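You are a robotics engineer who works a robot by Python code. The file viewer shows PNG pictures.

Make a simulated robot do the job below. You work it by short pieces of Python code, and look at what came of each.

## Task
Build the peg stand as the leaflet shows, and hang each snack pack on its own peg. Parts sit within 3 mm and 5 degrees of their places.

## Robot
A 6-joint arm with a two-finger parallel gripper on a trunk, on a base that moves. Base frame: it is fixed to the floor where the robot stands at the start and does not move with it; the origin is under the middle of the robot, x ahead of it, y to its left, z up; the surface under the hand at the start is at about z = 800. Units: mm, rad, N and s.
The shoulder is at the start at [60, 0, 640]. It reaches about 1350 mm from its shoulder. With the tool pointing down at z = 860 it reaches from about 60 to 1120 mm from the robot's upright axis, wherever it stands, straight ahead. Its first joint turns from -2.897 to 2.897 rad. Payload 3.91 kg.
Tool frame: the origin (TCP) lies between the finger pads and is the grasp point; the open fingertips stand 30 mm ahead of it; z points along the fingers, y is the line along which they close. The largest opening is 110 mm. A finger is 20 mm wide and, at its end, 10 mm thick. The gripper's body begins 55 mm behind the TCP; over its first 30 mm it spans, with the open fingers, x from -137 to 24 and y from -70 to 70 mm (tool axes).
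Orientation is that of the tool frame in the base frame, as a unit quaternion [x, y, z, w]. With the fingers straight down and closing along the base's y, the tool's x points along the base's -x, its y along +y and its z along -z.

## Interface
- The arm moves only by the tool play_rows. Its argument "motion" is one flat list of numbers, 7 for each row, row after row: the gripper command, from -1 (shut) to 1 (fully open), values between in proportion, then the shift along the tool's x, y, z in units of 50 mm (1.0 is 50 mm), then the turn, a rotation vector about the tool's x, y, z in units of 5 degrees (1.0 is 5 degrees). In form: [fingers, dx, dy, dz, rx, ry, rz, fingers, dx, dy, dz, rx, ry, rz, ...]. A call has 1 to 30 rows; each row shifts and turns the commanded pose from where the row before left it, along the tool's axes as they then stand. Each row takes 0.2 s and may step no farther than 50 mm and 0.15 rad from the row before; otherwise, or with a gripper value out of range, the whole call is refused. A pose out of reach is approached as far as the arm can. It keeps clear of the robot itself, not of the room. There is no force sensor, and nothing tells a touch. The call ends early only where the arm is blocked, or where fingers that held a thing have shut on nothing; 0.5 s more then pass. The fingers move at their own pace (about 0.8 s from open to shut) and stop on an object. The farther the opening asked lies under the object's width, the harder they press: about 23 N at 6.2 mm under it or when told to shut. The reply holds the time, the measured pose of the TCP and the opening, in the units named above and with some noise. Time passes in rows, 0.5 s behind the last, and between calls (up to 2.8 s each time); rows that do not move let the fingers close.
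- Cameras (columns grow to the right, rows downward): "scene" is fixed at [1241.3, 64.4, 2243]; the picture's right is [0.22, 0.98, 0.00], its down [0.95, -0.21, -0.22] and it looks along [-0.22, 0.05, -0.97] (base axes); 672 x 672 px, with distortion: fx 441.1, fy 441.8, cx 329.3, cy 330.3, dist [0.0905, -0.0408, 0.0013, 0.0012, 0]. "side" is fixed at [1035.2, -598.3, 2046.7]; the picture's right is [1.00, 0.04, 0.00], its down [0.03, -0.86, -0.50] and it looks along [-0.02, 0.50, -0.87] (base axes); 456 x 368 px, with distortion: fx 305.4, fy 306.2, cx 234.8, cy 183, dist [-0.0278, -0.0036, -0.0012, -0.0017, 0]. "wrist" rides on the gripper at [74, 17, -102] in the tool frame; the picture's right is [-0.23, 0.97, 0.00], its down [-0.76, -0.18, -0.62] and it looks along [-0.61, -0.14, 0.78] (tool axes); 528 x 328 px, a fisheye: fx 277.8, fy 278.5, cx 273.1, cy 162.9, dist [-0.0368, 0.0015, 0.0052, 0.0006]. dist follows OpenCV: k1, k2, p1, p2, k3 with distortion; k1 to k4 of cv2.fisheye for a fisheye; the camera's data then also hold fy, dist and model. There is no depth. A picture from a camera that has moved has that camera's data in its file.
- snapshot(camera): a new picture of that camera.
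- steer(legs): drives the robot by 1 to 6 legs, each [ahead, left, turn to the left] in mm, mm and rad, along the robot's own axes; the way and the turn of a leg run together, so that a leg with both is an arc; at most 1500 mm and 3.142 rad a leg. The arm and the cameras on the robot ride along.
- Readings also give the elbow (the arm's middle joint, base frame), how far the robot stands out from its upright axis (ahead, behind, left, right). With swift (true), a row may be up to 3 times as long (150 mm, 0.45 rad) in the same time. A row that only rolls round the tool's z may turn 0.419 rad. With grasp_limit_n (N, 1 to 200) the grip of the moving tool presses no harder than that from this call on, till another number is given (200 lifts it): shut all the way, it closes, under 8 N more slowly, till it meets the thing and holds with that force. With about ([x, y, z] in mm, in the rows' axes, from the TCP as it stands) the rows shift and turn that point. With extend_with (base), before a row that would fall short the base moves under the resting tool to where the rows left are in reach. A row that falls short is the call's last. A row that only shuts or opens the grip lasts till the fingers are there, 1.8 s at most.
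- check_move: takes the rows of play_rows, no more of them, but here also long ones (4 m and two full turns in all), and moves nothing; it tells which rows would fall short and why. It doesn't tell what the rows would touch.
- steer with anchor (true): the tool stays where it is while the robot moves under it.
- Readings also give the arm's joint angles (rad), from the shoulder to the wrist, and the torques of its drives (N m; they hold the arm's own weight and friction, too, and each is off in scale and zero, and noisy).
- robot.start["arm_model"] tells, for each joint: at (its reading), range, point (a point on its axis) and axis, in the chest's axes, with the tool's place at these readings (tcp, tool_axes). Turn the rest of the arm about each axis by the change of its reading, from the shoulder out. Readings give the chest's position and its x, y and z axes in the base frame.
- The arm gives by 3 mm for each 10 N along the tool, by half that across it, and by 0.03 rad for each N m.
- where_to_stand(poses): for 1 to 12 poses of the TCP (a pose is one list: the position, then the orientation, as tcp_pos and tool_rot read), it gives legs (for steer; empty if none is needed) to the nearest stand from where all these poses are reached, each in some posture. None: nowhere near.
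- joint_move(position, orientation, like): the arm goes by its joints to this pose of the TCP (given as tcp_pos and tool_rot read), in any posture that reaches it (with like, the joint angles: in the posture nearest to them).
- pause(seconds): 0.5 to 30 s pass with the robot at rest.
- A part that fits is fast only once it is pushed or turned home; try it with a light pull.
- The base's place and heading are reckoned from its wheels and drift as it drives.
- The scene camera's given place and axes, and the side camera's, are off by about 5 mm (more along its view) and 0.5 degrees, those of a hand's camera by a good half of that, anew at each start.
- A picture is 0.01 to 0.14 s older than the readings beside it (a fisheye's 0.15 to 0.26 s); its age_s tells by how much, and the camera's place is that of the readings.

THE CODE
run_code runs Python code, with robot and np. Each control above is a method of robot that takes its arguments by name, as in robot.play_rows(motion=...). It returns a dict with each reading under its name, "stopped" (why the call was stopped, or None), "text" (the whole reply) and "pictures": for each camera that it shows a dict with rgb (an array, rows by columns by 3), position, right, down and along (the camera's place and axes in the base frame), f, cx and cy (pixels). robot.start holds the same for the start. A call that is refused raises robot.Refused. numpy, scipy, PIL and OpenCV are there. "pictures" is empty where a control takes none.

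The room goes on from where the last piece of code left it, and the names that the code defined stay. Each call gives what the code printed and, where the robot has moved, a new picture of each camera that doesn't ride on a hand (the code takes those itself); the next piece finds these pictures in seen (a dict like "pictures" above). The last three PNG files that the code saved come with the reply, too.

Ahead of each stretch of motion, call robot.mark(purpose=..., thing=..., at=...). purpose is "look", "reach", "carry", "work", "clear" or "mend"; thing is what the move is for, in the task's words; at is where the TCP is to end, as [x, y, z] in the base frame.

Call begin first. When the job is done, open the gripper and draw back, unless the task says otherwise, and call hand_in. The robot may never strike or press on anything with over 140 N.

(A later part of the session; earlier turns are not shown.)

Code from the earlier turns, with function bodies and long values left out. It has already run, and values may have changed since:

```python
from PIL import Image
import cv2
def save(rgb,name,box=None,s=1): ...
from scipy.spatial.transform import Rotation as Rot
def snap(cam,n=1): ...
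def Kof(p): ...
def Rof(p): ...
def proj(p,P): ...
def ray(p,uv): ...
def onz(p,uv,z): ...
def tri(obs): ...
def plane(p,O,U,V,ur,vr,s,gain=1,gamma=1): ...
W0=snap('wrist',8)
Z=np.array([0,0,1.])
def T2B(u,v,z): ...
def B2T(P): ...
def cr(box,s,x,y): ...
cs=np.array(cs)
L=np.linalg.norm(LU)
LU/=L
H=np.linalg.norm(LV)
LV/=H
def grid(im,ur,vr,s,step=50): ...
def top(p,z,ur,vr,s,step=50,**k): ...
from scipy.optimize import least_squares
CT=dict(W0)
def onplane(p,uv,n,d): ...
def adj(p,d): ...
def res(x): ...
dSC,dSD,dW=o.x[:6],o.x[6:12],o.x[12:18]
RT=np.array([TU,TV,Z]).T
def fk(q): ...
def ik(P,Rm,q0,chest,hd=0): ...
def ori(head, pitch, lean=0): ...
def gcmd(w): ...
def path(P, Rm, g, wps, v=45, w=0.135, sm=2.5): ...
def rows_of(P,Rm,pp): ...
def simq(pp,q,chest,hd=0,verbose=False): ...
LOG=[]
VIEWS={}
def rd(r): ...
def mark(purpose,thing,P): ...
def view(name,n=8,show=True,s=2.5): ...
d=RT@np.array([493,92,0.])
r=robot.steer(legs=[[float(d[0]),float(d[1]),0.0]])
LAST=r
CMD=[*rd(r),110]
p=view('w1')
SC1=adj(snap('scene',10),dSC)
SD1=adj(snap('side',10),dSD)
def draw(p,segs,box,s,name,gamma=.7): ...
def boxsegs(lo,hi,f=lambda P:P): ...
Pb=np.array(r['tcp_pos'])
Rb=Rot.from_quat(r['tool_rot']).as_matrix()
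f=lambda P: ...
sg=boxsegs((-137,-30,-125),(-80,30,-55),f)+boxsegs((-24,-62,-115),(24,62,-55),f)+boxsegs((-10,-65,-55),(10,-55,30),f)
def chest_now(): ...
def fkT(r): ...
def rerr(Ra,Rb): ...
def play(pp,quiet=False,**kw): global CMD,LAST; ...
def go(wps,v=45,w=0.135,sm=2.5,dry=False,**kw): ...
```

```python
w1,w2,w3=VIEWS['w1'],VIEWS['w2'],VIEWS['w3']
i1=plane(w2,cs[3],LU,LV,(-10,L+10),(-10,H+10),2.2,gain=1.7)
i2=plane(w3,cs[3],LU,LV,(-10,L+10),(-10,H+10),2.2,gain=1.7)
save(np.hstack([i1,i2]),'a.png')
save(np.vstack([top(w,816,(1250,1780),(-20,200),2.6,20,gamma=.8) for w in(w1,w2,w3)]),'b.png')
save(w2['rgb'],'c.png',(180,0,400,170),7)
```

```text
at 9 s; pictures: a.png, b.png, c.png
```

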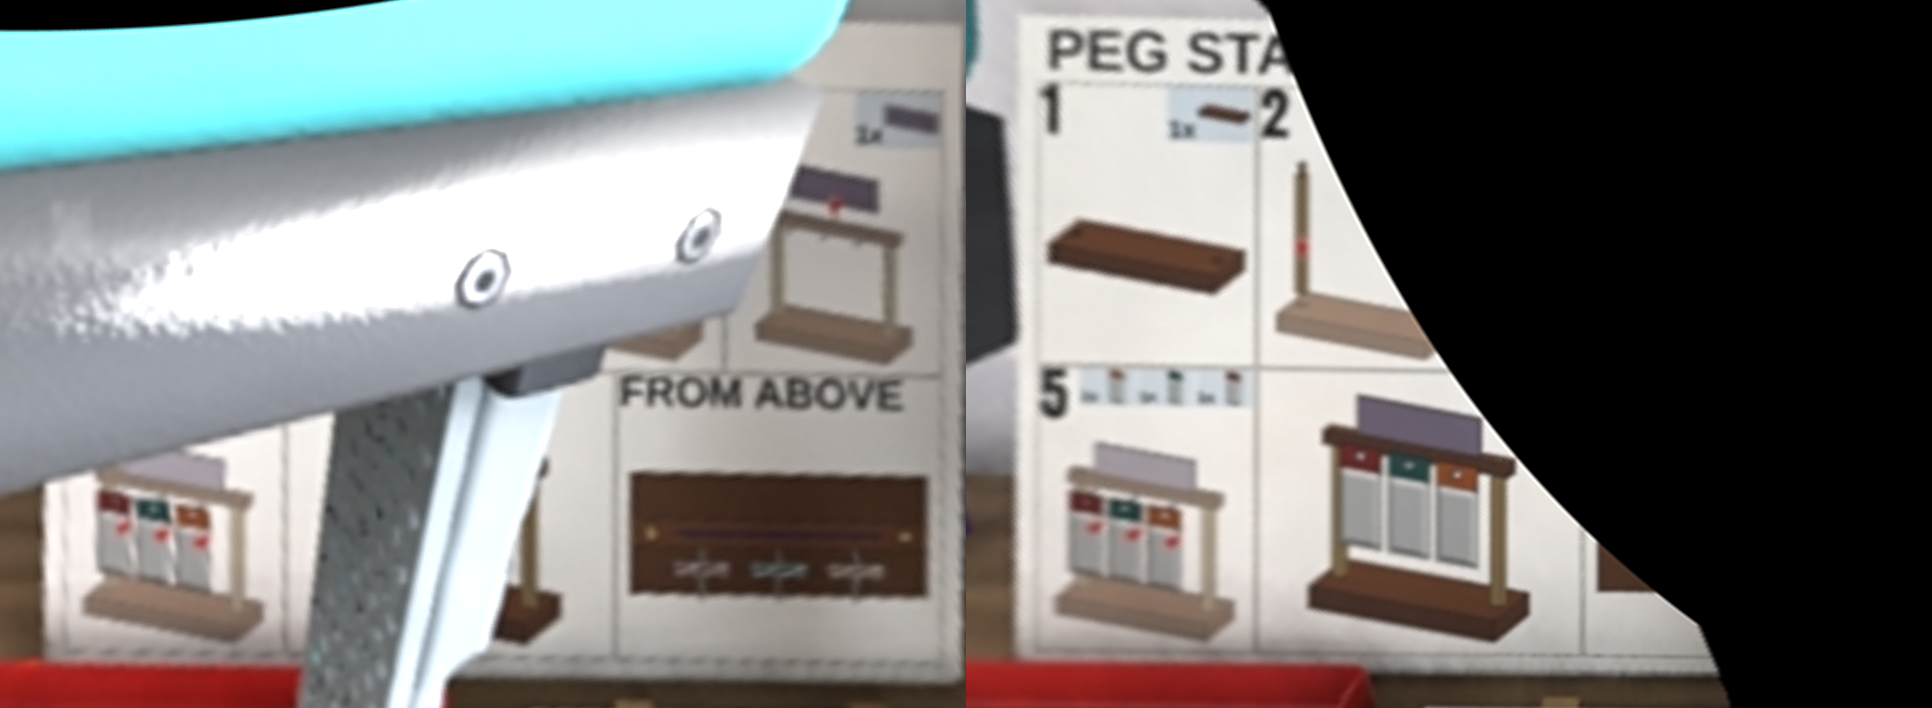

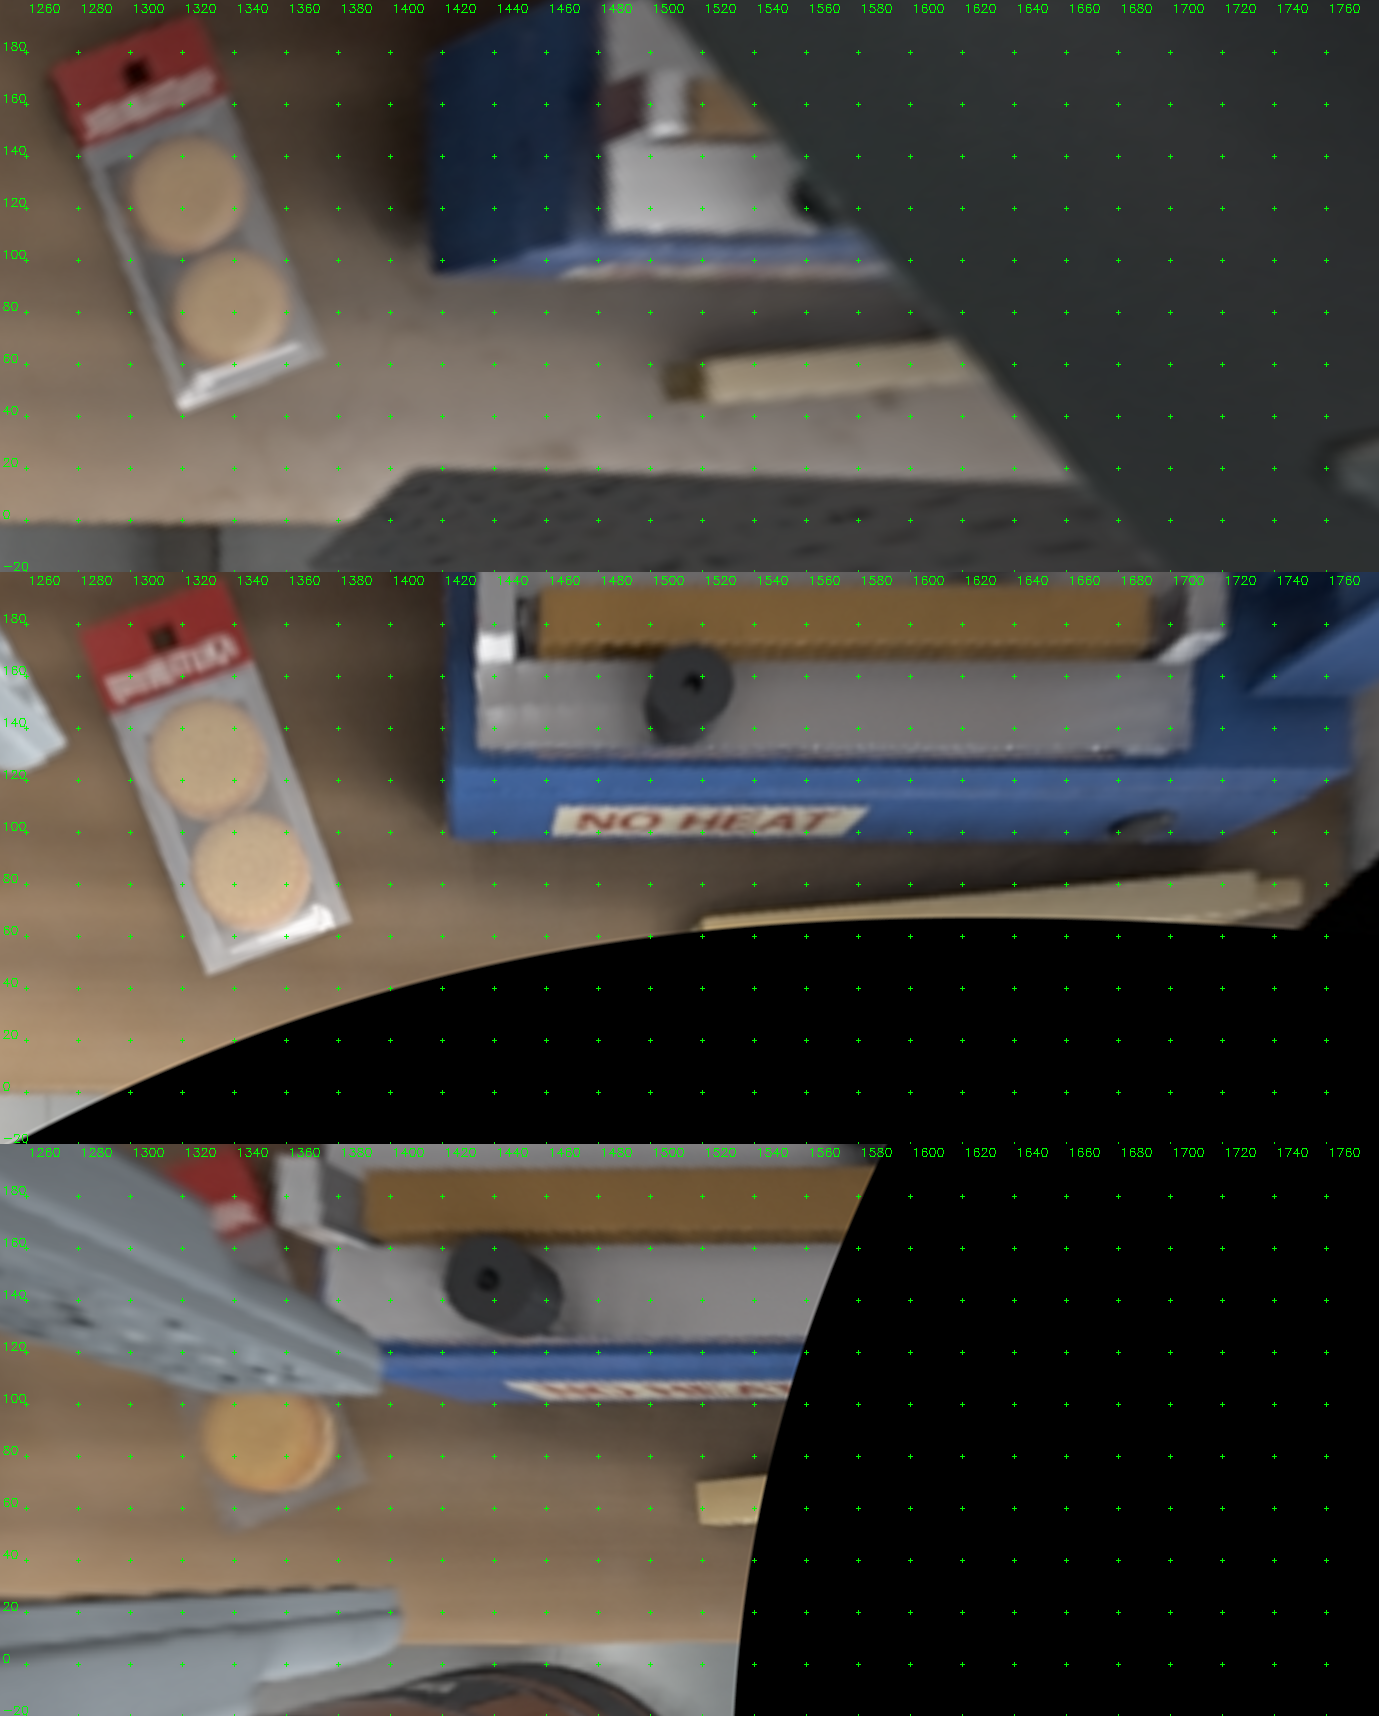

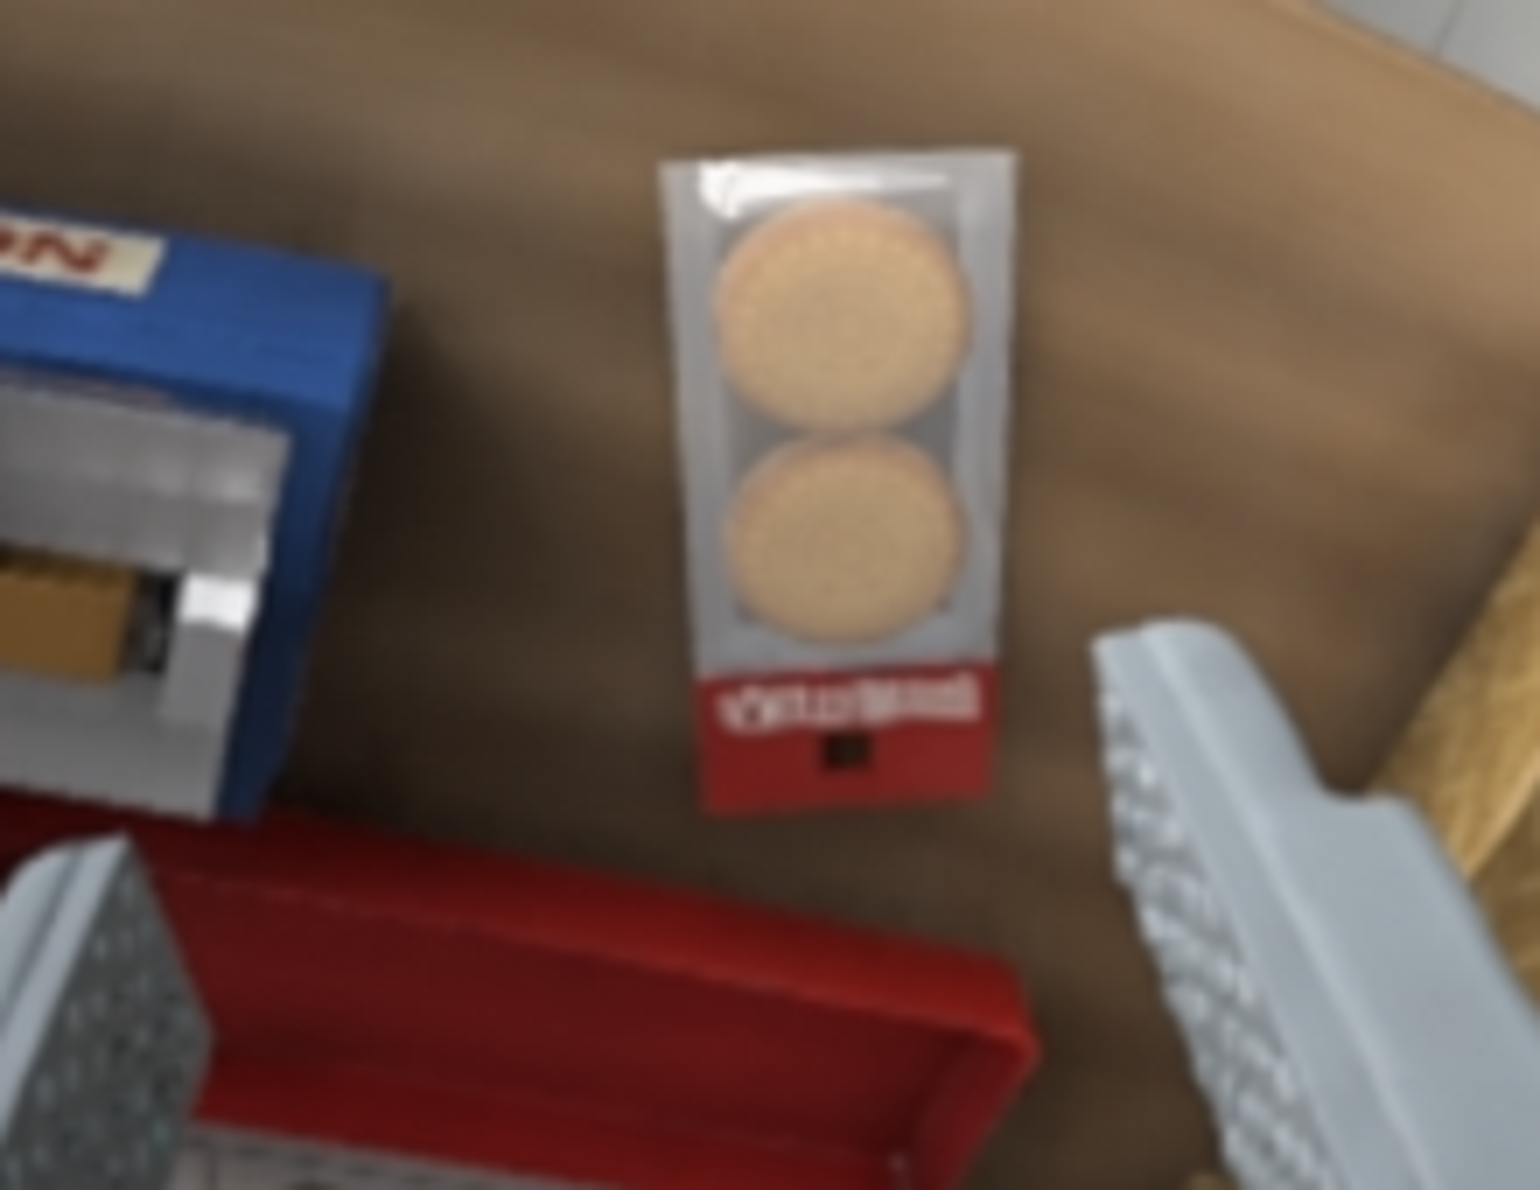

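```python
def montage(items,name,h=12,s=10,cols=7):
    tiles=[]
    for i,(p,uv,lab) in enumerate(items):
        xs=(np.arange(2*h*s)-h*s)/s
        mx,my=np.meshgrid(xs+uv[0],xs+uv[1])
        t=cv2.remap(p['rgbf'].astype(np.float32),mx.astype(np.float32),my.astype(np.float32),cv2.INTER_CUBIC)
        t=np.clip(t*235/max(t.max(),1),0,255).astype(np.uint8).copy()
        cv2.circle(t,(h*s,h*s),2,(0,255,0),-1); cv2.putText(t,lab,(3,14),0,.45,(0,255,0),1)
        t[-1,:]=255;t[:,-1]=255; tiles.append(t)
    while len(tiles)%cols: tiles.append(tiles[0]*0)
    Image.fromarray(np.vstack([np.hstack(tiles[i:i+cols]) for i in range(0,len(tiles),cols)])).save(name)
def c25(x,y): return np.array(cr((0,0),2.5,x,y))
b7=(180,0)
OBS={
'rhole':{'w1':c25(725,358),'w2':cr(b7,7,846,751)},
'rc1':{'w1':c25(527,295),'w2':cr(b7,7,1018,149),'w3':c25(659,274)},
'rc2':{'w1':c25(527,374),'w2':cr(b7,7,659,162),'w3':c25(705,326)},
'rc3':{'w1':c25(756,319),'w2':cr(b7,7,990,797)},
'rc4':{'w1':c25(740,398),'w2':cr(b7,7,704,816),'w3':c25(459,367)},
'knob1':{'w2':c25(394,170),'w3':c25(483,235)},
'knob2':{'w2':c25(205,245),'w3':c25(210,51)},
'plFL':{'w1':c25(537,500),'w2':c25(553,154)},
'plBL':{'w1':c25(640,537),'w2':c25(526,292),'w3':c25(402,338)},
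'labTL':{'w2':c25(502,106),'w3':c25(553,210)},
'labBL':{'w2':c25(510,86),'w3':c25(566,196)},
'Bfar':{'w1':c25(466,503),'w2':c25(405,9),'w3':c25(610,58)},
'Bnear':{'w1':c25(446,497),'w3':c25(651,48)},
'leafBL':{'w1':c25(897,435),'w3':c25(318,412)},
'bsk':{'w1':c25(604,138),'w2':c25(1064,178)},
}
PAD=[('w1',(1,1),c25(929,215)),('w1',(-1,1),c25(931,297)),('w1',(1,-1),c25(421,318)),('w1',(-1,-1),c25(453,385)),
('w2',(1,1),cr(b7,7,1090,640)),('w2',(1,-1),cr(b7,7,125,832)),('w2',(-1,-1),cr(b7,7,215,1035)),
('w3',(1,1),c25(739,247)),('w3',(1,-1),c25(595,278)),('w3',(-1,-1),c25(616,361))]
it=[(VIEWS[v],uv,k+' '+v) for k,o in OBS.items() for v,uv in o.items()]
montage(it,'a.png',h=10,s=10,cols=8)
montage([(VIEWS[v],uv,v+str(s)) for v,s,uv in PAD],'b.png',h=15,s=10,cols=5)
```

```text
at 9 s; pictures: a.png, b.png
```

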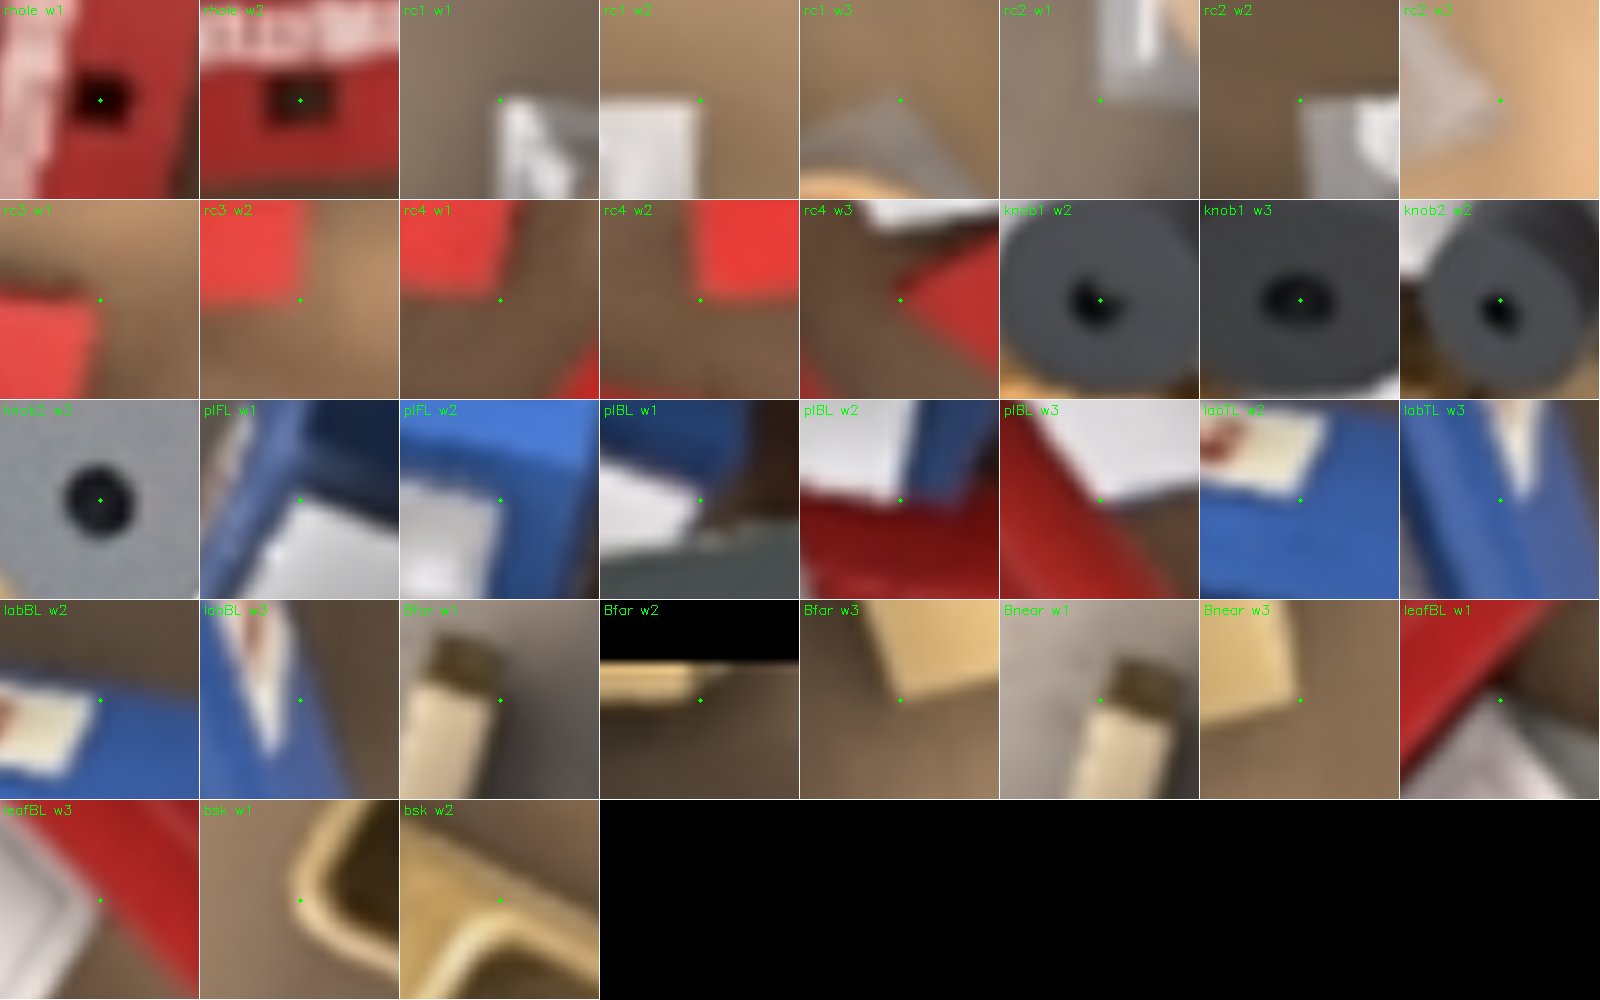

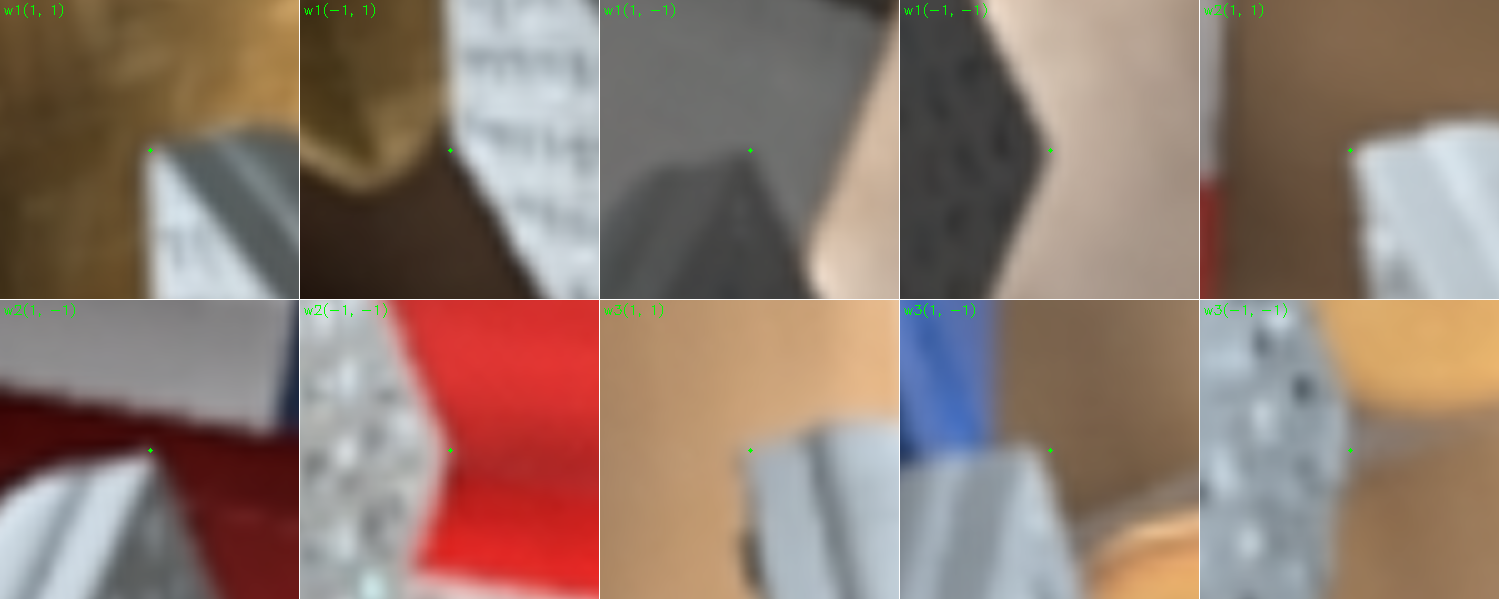

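```python
def nud(k,v,dx,dy): OBS[k][v]=np.array(OBS[k][v])+[dx,dy]
nud('labTL','w2',-1,0);nud('labTL','w3',0,-1.5);nud('labBL','w2',-.3,-.3);del OBS['labBL'];del OBS['labTL'];del OBS['bsk']
nud('Bfar','w1',-.4,0);nud('Bfar','w2',-.8,.3);nud('Bfar','w3',-.2,.3);nud('rc2','w3',.8,1.5);nud('rc4','w1',-.5,-.3);nud('leafBL','w1',-.5,-1.2);nud('plBL','w3',0,.6);nud('plBL','w2',0,.5)
PAD[0]=PAD[0][:2]+(PAD[0][2]+[-.3,-.6],);PAD[1]=PAD[1][:2]+(PAD[1][2]+[0,-1],);PAD[8]=PAD[8][:2]+(PAD[8][2]+[-1,-.8],)
CN=dict(CT); CN.pop('rgbf');CN.pop('rgb')
pp_=[];rr_=[]
for v in VIEWS.values():
    pp_.append(v['R'].T@(B2T(v['position'])-v['tcp'])); rr_.append(Rof(v)@RT@v['R'])
CN['position']=np.mean(pp_,0); CN['right'],CN['down'],CN['along']=Rot.from_matrix(np.array(rr_)).mean().as_matrix()
print(np.array(pp_))
HE=np.zeros(6); DV={}
def toolpose(name,d=None):
    v=VIEWS[name]; d=DV.get(name,np.zeros(6)) if d is None else d
    return v['tcp']+d[:3], Rot.from_rotvec(d[3:]).as_matrix()@v['R']
def cam(name,he=None,d=None):
    c=adj(CN,HE if he is None else he); P,Rm=toolpose(name,d)
    c['position']=P+Rm@c['position']
    for k in['right','down','along']: c[k]=Rm@c[k]
    c['rgbf']=VIEWS[name]['rgbf']; c['rgb']=VIEWS[name]['rgb']; return c
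def camtool(name):
    c=adj(CN,HE); c['rgbf']=VIEWS[name]['rgbf']; c['rgb']=VIEWS[name]['rgb']; return c
def topv(name,z,ur,vr,s,step=20,**k):
    return grid(plane(cam(name),z*Z,[1,0,0],[0,1,0],ur,vr,s,**k),ur,vr,s,step)
EXTRA=[]
def BA(verbose=True):
    global HE,PT,PADP
    vs=sorted({v for o in OBS.values() for v in o}); ks=[k for k in OBS if len(OBS[k])>1]
    X0=np.array([tri([(cam(v),uv) for v,uv in OBS[k].items()])[0] for k in ks])
    idx={v:[i for i,k in enumerate(ks) if v in OBS[k]] for v in vs}; uvs={v:np.array([OBS[ks[i]][v] for i in idx[v]]) for v in vs}
    sc=np.array([1,1,1,1e-3,1e-3,1e-3]); nv=len(vs)
    def res(x,rep=False):
        he=x[:6]*sc; pad=x[6:9]; D=x[9:9+6*nv].reshape(-1,6); X=x[9+6*nv:].reshape(-1,3)
        r=[x[:6]/[2.5,2.5,3.5,5,5,5],pad/[.7,1,1]]
        for v,d in zip(vs,D):
            e=proj(cam(v,he,d*sc),X[idx[v]])-uvs[v]; r.append(e.ravel()/.5)
            r.append(d/([8,8,.8,2.5,2.5,8] if v=='w0' else [.8,.8,.8,2.5,2.5,2.5]))
            if rep: print(v,'d',d,'rms %.2f'%e.std(),[(ks[i],ee.round(1)) for i,ee in zip(idx[v],e) if np.abs(ee).max()>1.2])
        c=adj(CN,he)
        e=proj(c,[[s[0]*(10+pad[0]),s[1]*(VIEWS[v]['w']/2+pad[1]),30+pad[2]] for v,s,uv in PAD])-[uv for v,s,uv in PAD]
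        if rep: print('pad',pad,e.T)
        r.append(e.ravel()/.8)
        Xd=dict(zip(ks,X))
        for f in EXTRA: r.append(np.atleast_1d(f(Xd)))
        return np.concatenate(r)
    o=least_squares(res,np.r_[HE/sc,0,0,0,np.zeros(6*nv),X0.ravel()],loss='soft_l1',f_scale=2)
    HE=o.x[:6]*sc; PADP=o.x[6:9]
    for v,d in zip(vs,o.x[9:9+6*nv].reshape(-1,6)): DV[v]=d*sc
    PT=dict(zip(ks,o.x[9+6*nv:].reshape(-1,3)))
    sd=np.sqrt(np.diag(np.linalg.pinv(o.jac.T@o.jac)))
    print('HE',o.x[:6],'sd',sd[:6]); res(o.x,True)
    if verbose:
        for (k,P),s in zip(PT.items(),sd[9+6*nv:].reshape(-1,3)): print(k,P,s)
BA()
print(adj(CN,HE)['position'])
zz=PT['Bfar'][2]
save(np.vstack([topv(w,zz,(1250,1780),(-20,200),2.6,20,gamma=.8) for w in('w1','w2','w3')]),'b.png')
```

```text
[[  74.4    17.   -101.5 ]
 [  73.83   19.4  -101.05]
 [  72.95   17.14 -102.34]
 [  72.46   16.71 -102.86]]
HE [ 0.89 -0.73  4.21 -0.36  6.09 -3.88] sd [0.5  0.79 1.4  3.46 2.92 2.6 ]
w1 d [0.03 0.21 0.1  1.67 0.66 0.77] rms 3.17 [('rc1', array([10.7, -0.4])), ('rc2', array([-9.2,  0.8]))]
w2 d [ 0.13 -0.15  0.33 -0.23 -3.19  1.42] rms 5.84 [('rc1', array([-19.8,  -0.2])), ('rc2', array([17.1,  0. ]))]
w3 d [-0.16 -0.06 -0.43 -1.29  1.16 -1.65] rms 1.78 [('rc1', array([5.6, 0.8])), ('rc2', array([-4.8, -0.8]))]
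pad [-0.1   1.04 -0.3 ] [[-0.17  0.23  0.29  0.77  0.81  0.41 -0.27 -1.2  -0.83  0.02]
 [ 0.25  0.37 -0.15  0.39 -0.32  0.73  0.64 -0.4   0.06 -3.37]]
rhole [1307.29  178.68  806.56] [1.2  1.17 2.14]
rc1 [1338.43   64.48  769.9 ] [1.27 1.34 2.46]
rc2 [1368.75   53.53  835.21] [1.42 1.12 2.04]
rc3 [1272.99  181.32  805.42] [1.23 1.19 2.17]
rc4 [1329.76  201.88  807.79] [1.19 1.2  2.08]
knob1 [1494.05  116.47  880.4 ] [1.02 0.86 1.52]
knob2 [1593.88  171.64  882.06] [1.23 1.42 1.81]
plFL [1430.27  104.75  865.32] [1.01 1.   1.99]
plBL [1429.27  181.63  864.82] [1.04 0.98 1.68]
Bfar [1516.33   68.01  815.98] [1.08 0.84 1.86]
Bnear [1518.27   51.89  816.13] [1.2  0.88 2.1 ]
leafBL [1302.49  324.99  804.78] [1.46 1.71 2.36]
[ 71.2   17.96 -98.19]
at 9 s; pictures: b.png
```

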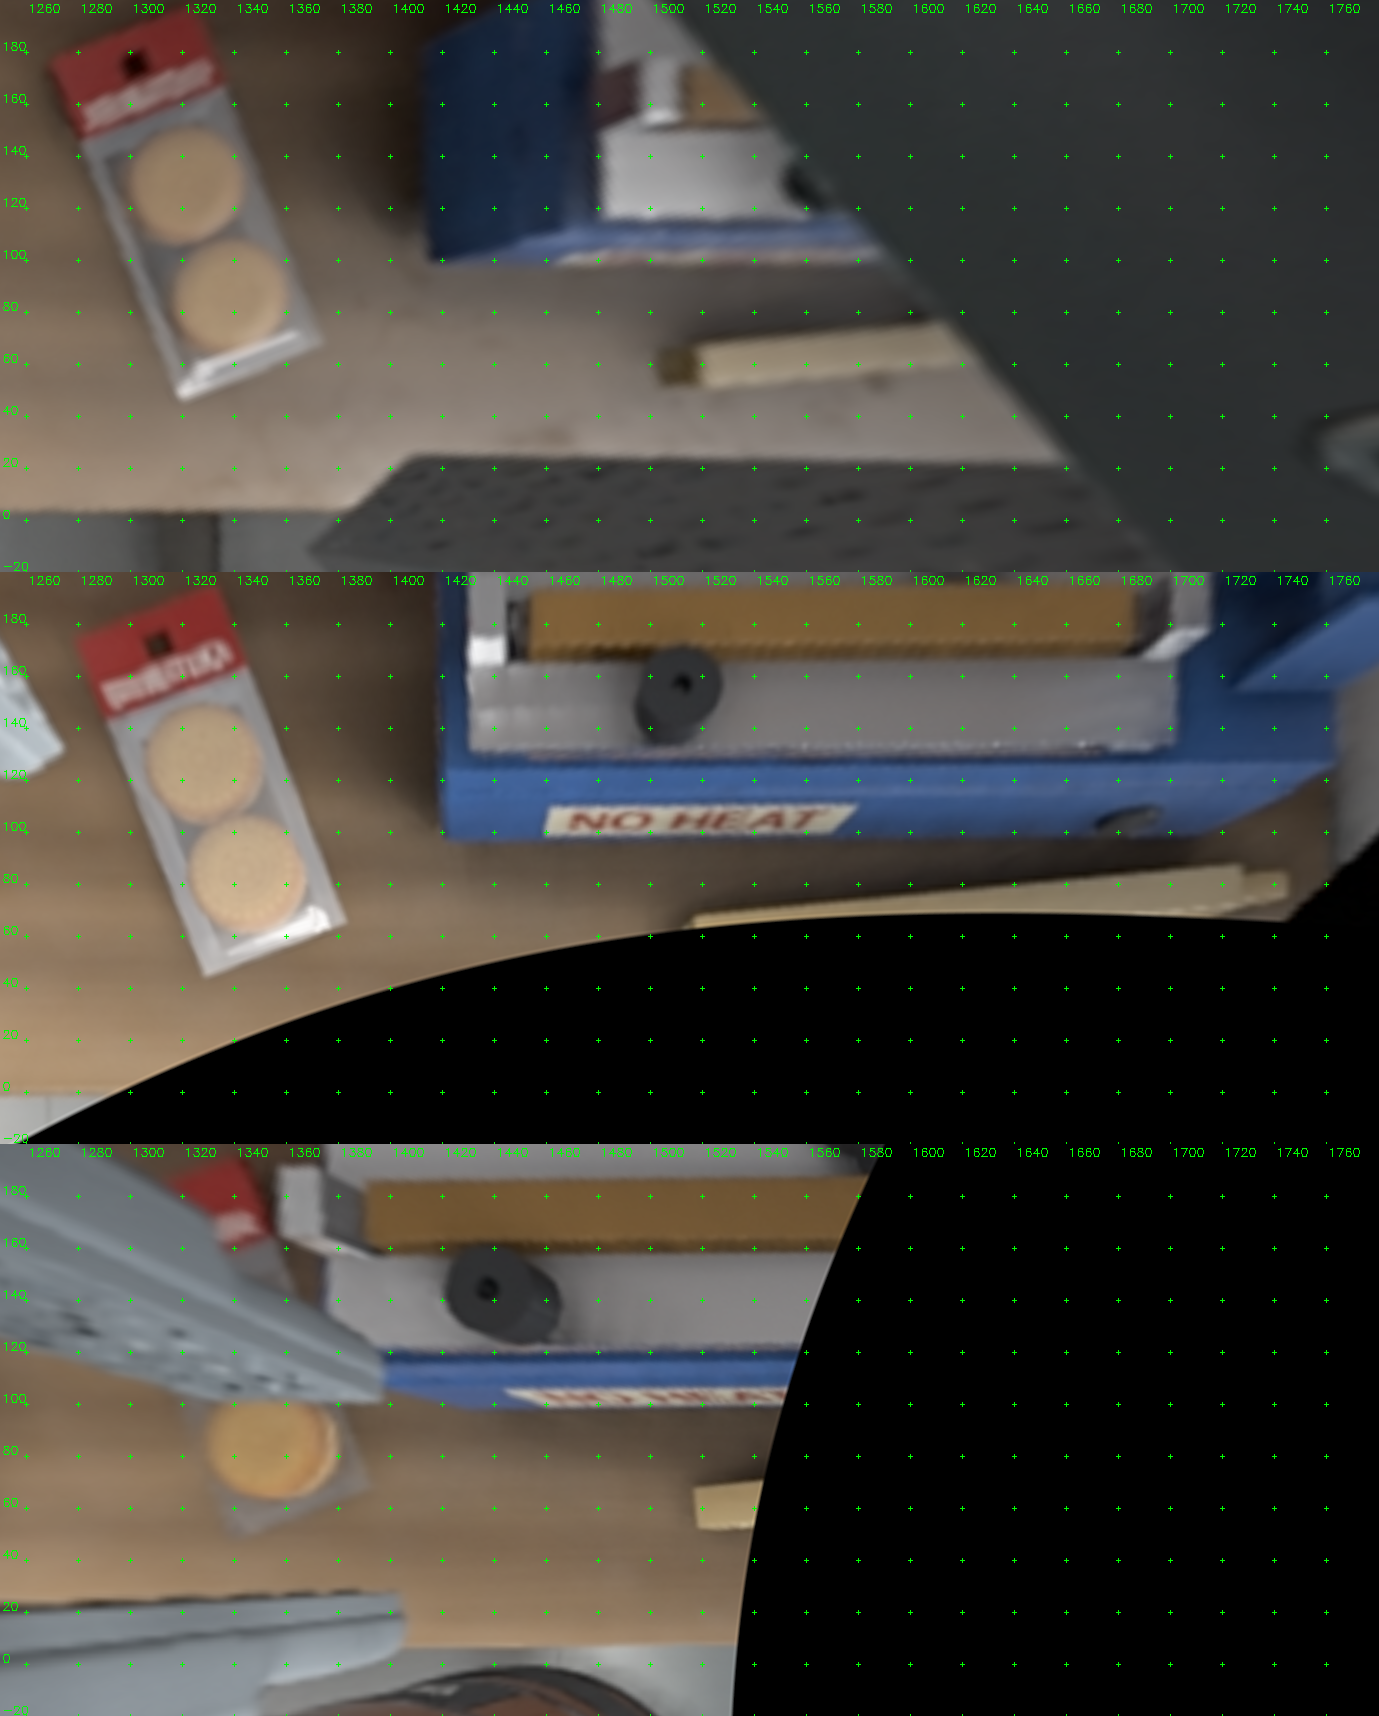

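```python
OBS['rc1']['w3'],OBS['rc2']['w3']=OBS['rc2']['w3'],OBS['rc1']['w3']
PAD=PAD[:-1]
def camtcp(v):
    Rc=(Rof(v)@RT).T; Rm=Rot.from_matrix(Rc@Rof(CN)).as_matrix()
    return B2T(v['position'])-Rm@CN['position'],Rm
CN['position']=np.array([74,17,-102.])
BA()
def cmp():
  for k,v in VIEWS.items():
    if 'cmd' not in v: continue
    P,Rm=camtcp(v); Pb,Rb=toolpose(k)
    print(k,'cam-cmd',P-v['cmd'][0],rerr(Rm,v['cmd'][1]),'tcp-cmd',v['tcp']-v['cmd'][0],rerr(v['R'],v['cmd'][1]),'BA-cmd',Pb-v['cmd'][0],rerr(Rb,v['cmd'][1]))
cmp()
print(LAST['pictures'].keys())
c=robot.check_move(motion=[0,0,0,0,0,0,0]);print(c)
```

```text
HE [ 1.36 -0.47  4.88 -1.18  7.4  -3.58] sd [0.49 0.78 1.46 3.29 2.84 2.55]
w1 d [-0.15  0.15 -0.13  1.12  0.87 -0.03] rms 0.27 []
w2 d [ 0.35 -0.02  0.1  -0.19 -2.1   1.79] rms 0.27 []
w3 d [-0.19 -0.13  0.03 -0.77  1.44 -1.19] rms 0.36 []
pad [-0.26  0.94 -0.24] [[-0.14  0.21  0.32  0.61  0.81  0.53 -0.34 -1.26 -0.62]
 [ 0.24 -0.12 -0.18 -0.03 -0.33  0.68  0.18 -0.4  -0.  ]]
rhole [1306.96  178.69  806.94] [1.15 1.15 2.12]
rc1 [1325.14   47.21  805.34] [1.05 0.88 1.86]
rc2 [1381.51   68.45  807.52] [0.99 0.82 1.83]
rc3 [1272.69  181.31  805.86] [1.19 1.17 2.15]
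rc4 [1329.33  201.63  808.46] [1.15 1.22 1.99]
knob1 [1493.5   116.39  880.79] [1.02 0.85 1.45]
knob2 [1593.13  171.95  881.87] [1.24 1.4  1.77]
plFL [1429.95  104.96  865.33] [0.98 0.98 1.95]
plBL [1428.74  181.42  865.26] [1.01 0.97 1.62]
Bfar [1515.68   68.08  816.26] [1.07 0.84 1.77]
Bnear [1517.59   51.86  816.24] [1.19 0.88 2.03]
leafBL [1301.96  324.31  805.62] [1.42 1.67 2.26]
w1 cam-cmd [-1.33  1.7  -0.93] [-1.36 -1.07 -0.88] tcp-cmd [0. 0. 0.] [0. 0. 0.] BA-cmd [-0.15  0.15 -0.13] [ 1.12  0.87 -0.03]
w2 cam-cmd [-1.07  1.35 -0.45] [ 4.34 -0.75 -3.52] tcp-cmd [-0.5   0.43 -1.1 ] [ 2.69 -0.5  -3.38] BA-cmd [-0.14  0.41 -1.  ] [ 2.5  -2.6  -1.59]
w3 cam-cmd [-2.63 -0.54  1.36] [ 0.48 -0.09  3.16] tcp-cmd [-1.4  -0.29 -0.  ] [ 3.87 -0.57  1.34] BA-cmd [-1.59 -0.42  0.03] [3.1  0.86 0.14]
dict_keys([])
{'stopped': None, 'text': 'every row is in reach', 'every row is in reach': '', 'pictures': {}}
at 9 s; pictures: scene, side
```

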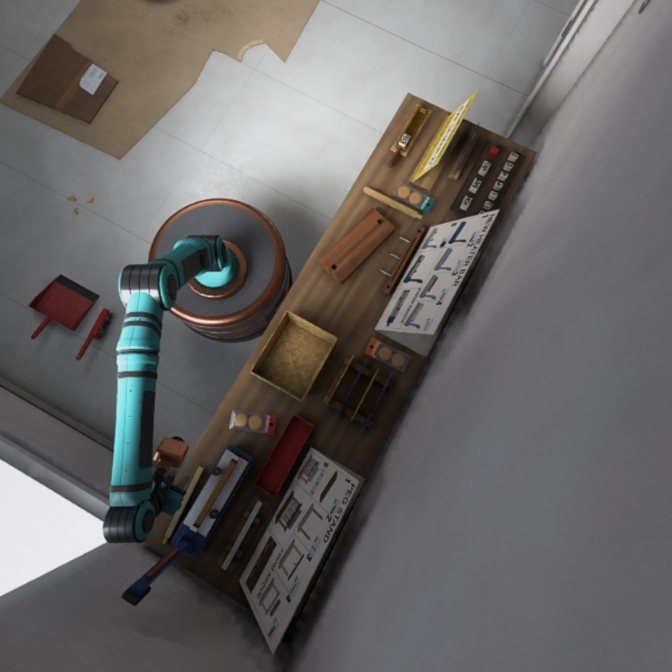

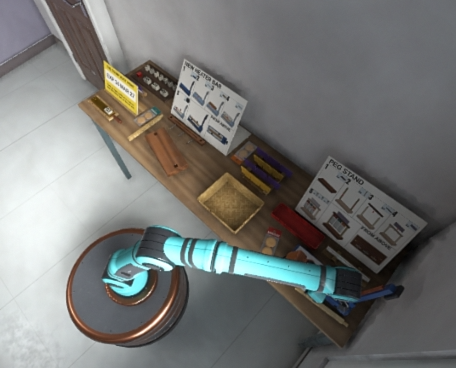

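```python
def fuse(v):
    if 'tcp_raw' in v: return
    v['tcp_raw'],v['R_raw']=v['tcp'],v['R']; P,Rm=camtcp(v)
    v['tcp']=(P+v['tcp'])/2; v['R']=Rot.from_matrix(np.array([Rm,v['R']])).mean().as_matrix()
for v in VIEWS.values(): fuse(v)
_view=view
def view(name,**k):
    v=_view(name,**k); P,Rm=camtcp(v); print(name,'cam-cmd',P-CMD[0],rerr(Rm,CMD[1])); fuse(v); return v
mark('reach','far post of the peg stand',(1595,67,834))
go([((1592,66,882),ori(5,-20),25)]); view('w4');
save(topv('w4',816.2,(1450,1680),(0,130),6,10,gamma=.8),'b.png')
montage([(VIEWS['w4'],proj(cam('w4'),PT[k]),k) for k in ['Bfar','Bnear','knob1','knob2','rc1','rc2','plFL','plBL']],'c.png',h=10,cols=8)
```

```text
t 10.9 cmd [1592.   66.  882.] dP [-1.23 -0.28 -1.  ] dR [-0.66  0.    1.49] | fk [-2.76 -0.82  2.49] [3.47 0.74 2.04] w 26.0 stop None
   q [0.188, 0.555, 0.0, 1.171, 0.154, 1.726, -2.691] tau [0.46, -63.41, -1.2, -21.26, 0.35, 1.04, 0.38] chest [498.9, -259.5, 638.8]
w4 cam-cmd [-0.86  0.21 -0.32] [0.48 0.18 1.91]
at 11 s; pictures: scene, side, w4.png, b.png, c.png
```

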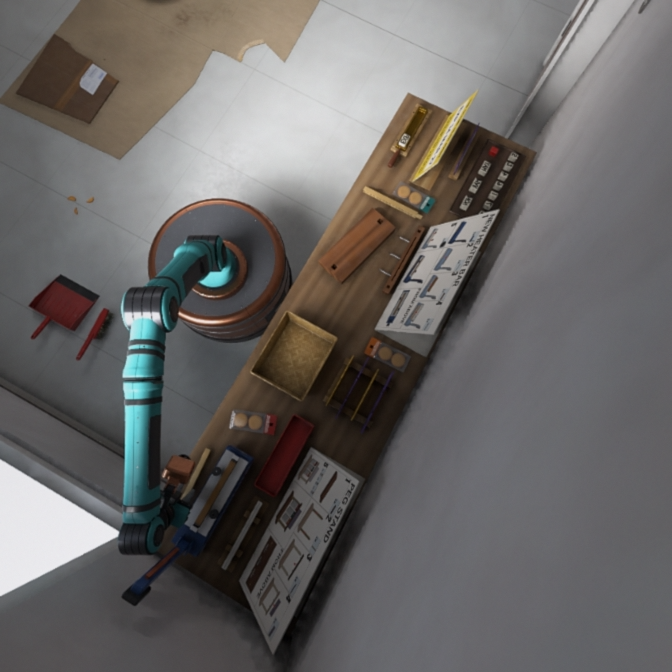

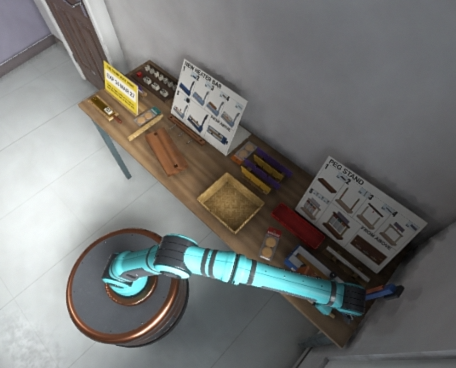

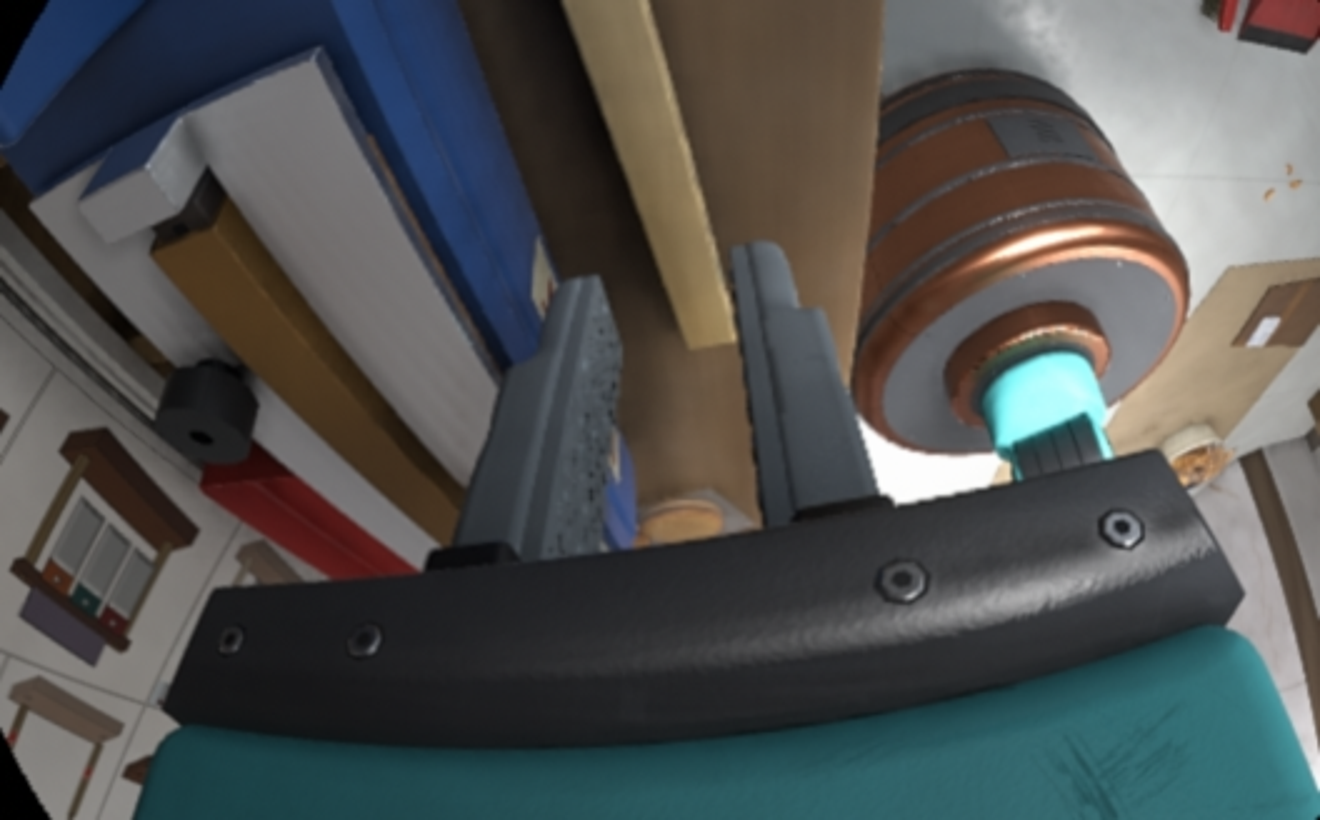

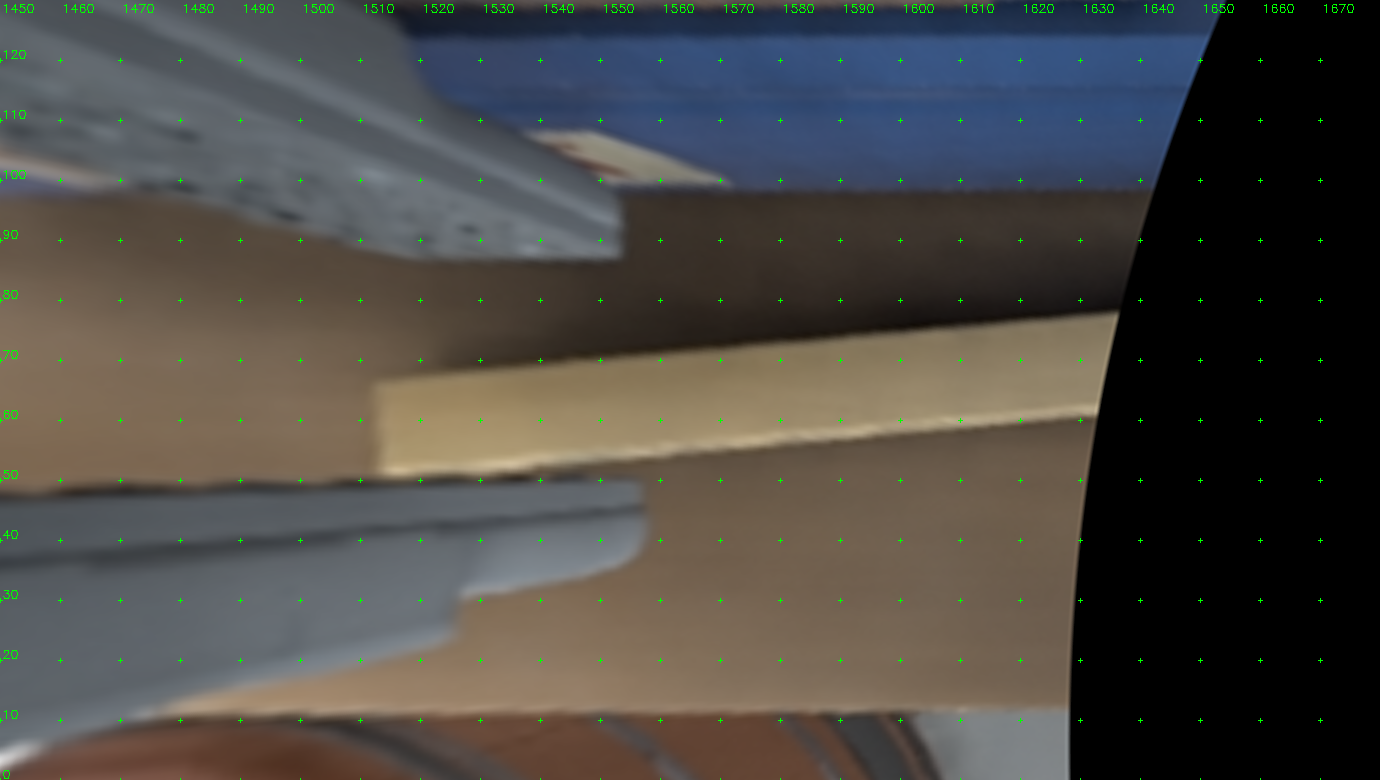

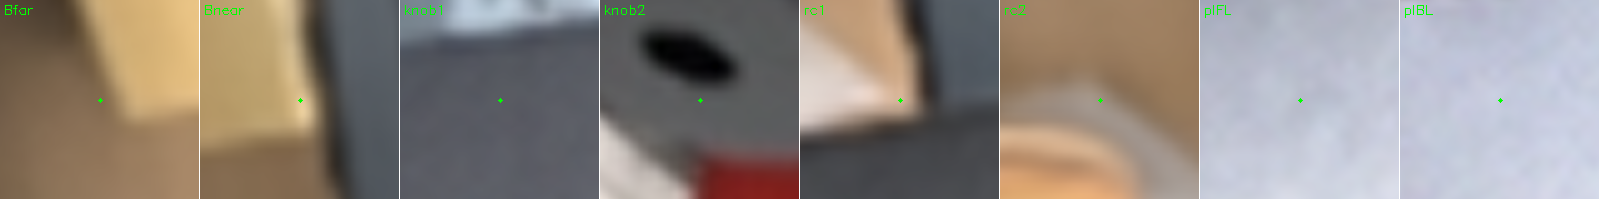

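```python
def addobs(v,d):
    c=cam(v)
    for k,o in d.items(): OBS[k][v]=proj(c,PT[k])+o
addobs('w4',{'Bfar':(2.6,2.5),'Bnear':(2.1,3.3),'knob2':(-1.1,-4.3),'rc2':(-1.5,-2.5)})
OBS['plFR']={'w4':c25(320,45),'w2':c25(112,103)}
OBS['labBR']={'w4':c25(538,233),'w2':c25(299,59)}
OBS['labTR']={'w4':c25(531,295),'w2':c25(279,78)}
OBS['labTL']={'w2':c25(502,106)+[-1,0]}
montage([(VIEWS[v],uv,k+v) for k in['plFR','labBR','labTR'] for v,uv in OBS[k].items()],'c.png',h=10,cols=6)
BA()
save(topv('w4',PT['Bfar'][2],(1450,1680),(0,130),6,10,gamma=.8),'b.png')
```

```text
HE [ 1.55 -0.62  4.47 -2.63  5.91 -2.74] sd [0.47 0.75 1.42 3.11 2.65 2.42]
w1 d [-0.2   0.12  0.12  1.11 -0.44 -0.81] rms 0.31 []
w2 d [ 0.52 -0.28 -0.35 -1.35 -1.33  1.14] rms 0.27 []
w3 d [ 0.02 -0.31  0.21 -1.84  0.64 -4.9 ] rms 0.68 [('rc2', array([-0.9, -1.5]))]
w4 d [-0.32  0.48  0.02  1.49  0.75  3.69] rms 0.49 []
pad [-0.24  1.05 -0.27] [[-0.19  0.21  0.45  0.78  0.82  0.54 -0.27 -1.14 -0.74]
 [ 0.16 -0.2  -0.09  0.02 -0.39  0.77  0.23 -0.43  0.08]]
rhole [1307.22  178.82  807.68] [1.08 1.12 1.96]
rc1 [1325.03   47.35  806.47] [0.99 0.84 1.61]
rc2 [1381.52   69.13  806.44] [0.97 0.75 1.64]
rc3 [1272.96  181.54  806.55] [1.11 1.15 2.  ]
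rc4 [1329.63  201.74  809.22] [1.09 1.15 1.75]
knob1 [1493.38  116.09  881.42] [0.95 0.74 1.34]
knob2 [1593.72  173.14  880.05] [1.12 1.08 1.38]
plFL [1429.93  104.7   866.2 ] [0.95 0.91 1.82]
plBL [1428.97  181.32  865.95] [0.97 0.87 1.45]
Bfar [1515.15   67.05  818.72] [0.99 0.65 1.38]
Bnear [1517.52   51.1   819.5 ] [1.29 0.66 1.61]
leafBL [1302.81  324.69  806.02] [1.38 1.61 2.04]
plFR [1658.57  107.34  860.03] [1.17 1.02 1.63]
labBR [1569.28  100.81  813.08] [1.11 0.75 1.46]
labTR [1569.62  101.26  835.59] [1.1  0.74 1.37]
at 11 s; pictures: c.png, b.png
```

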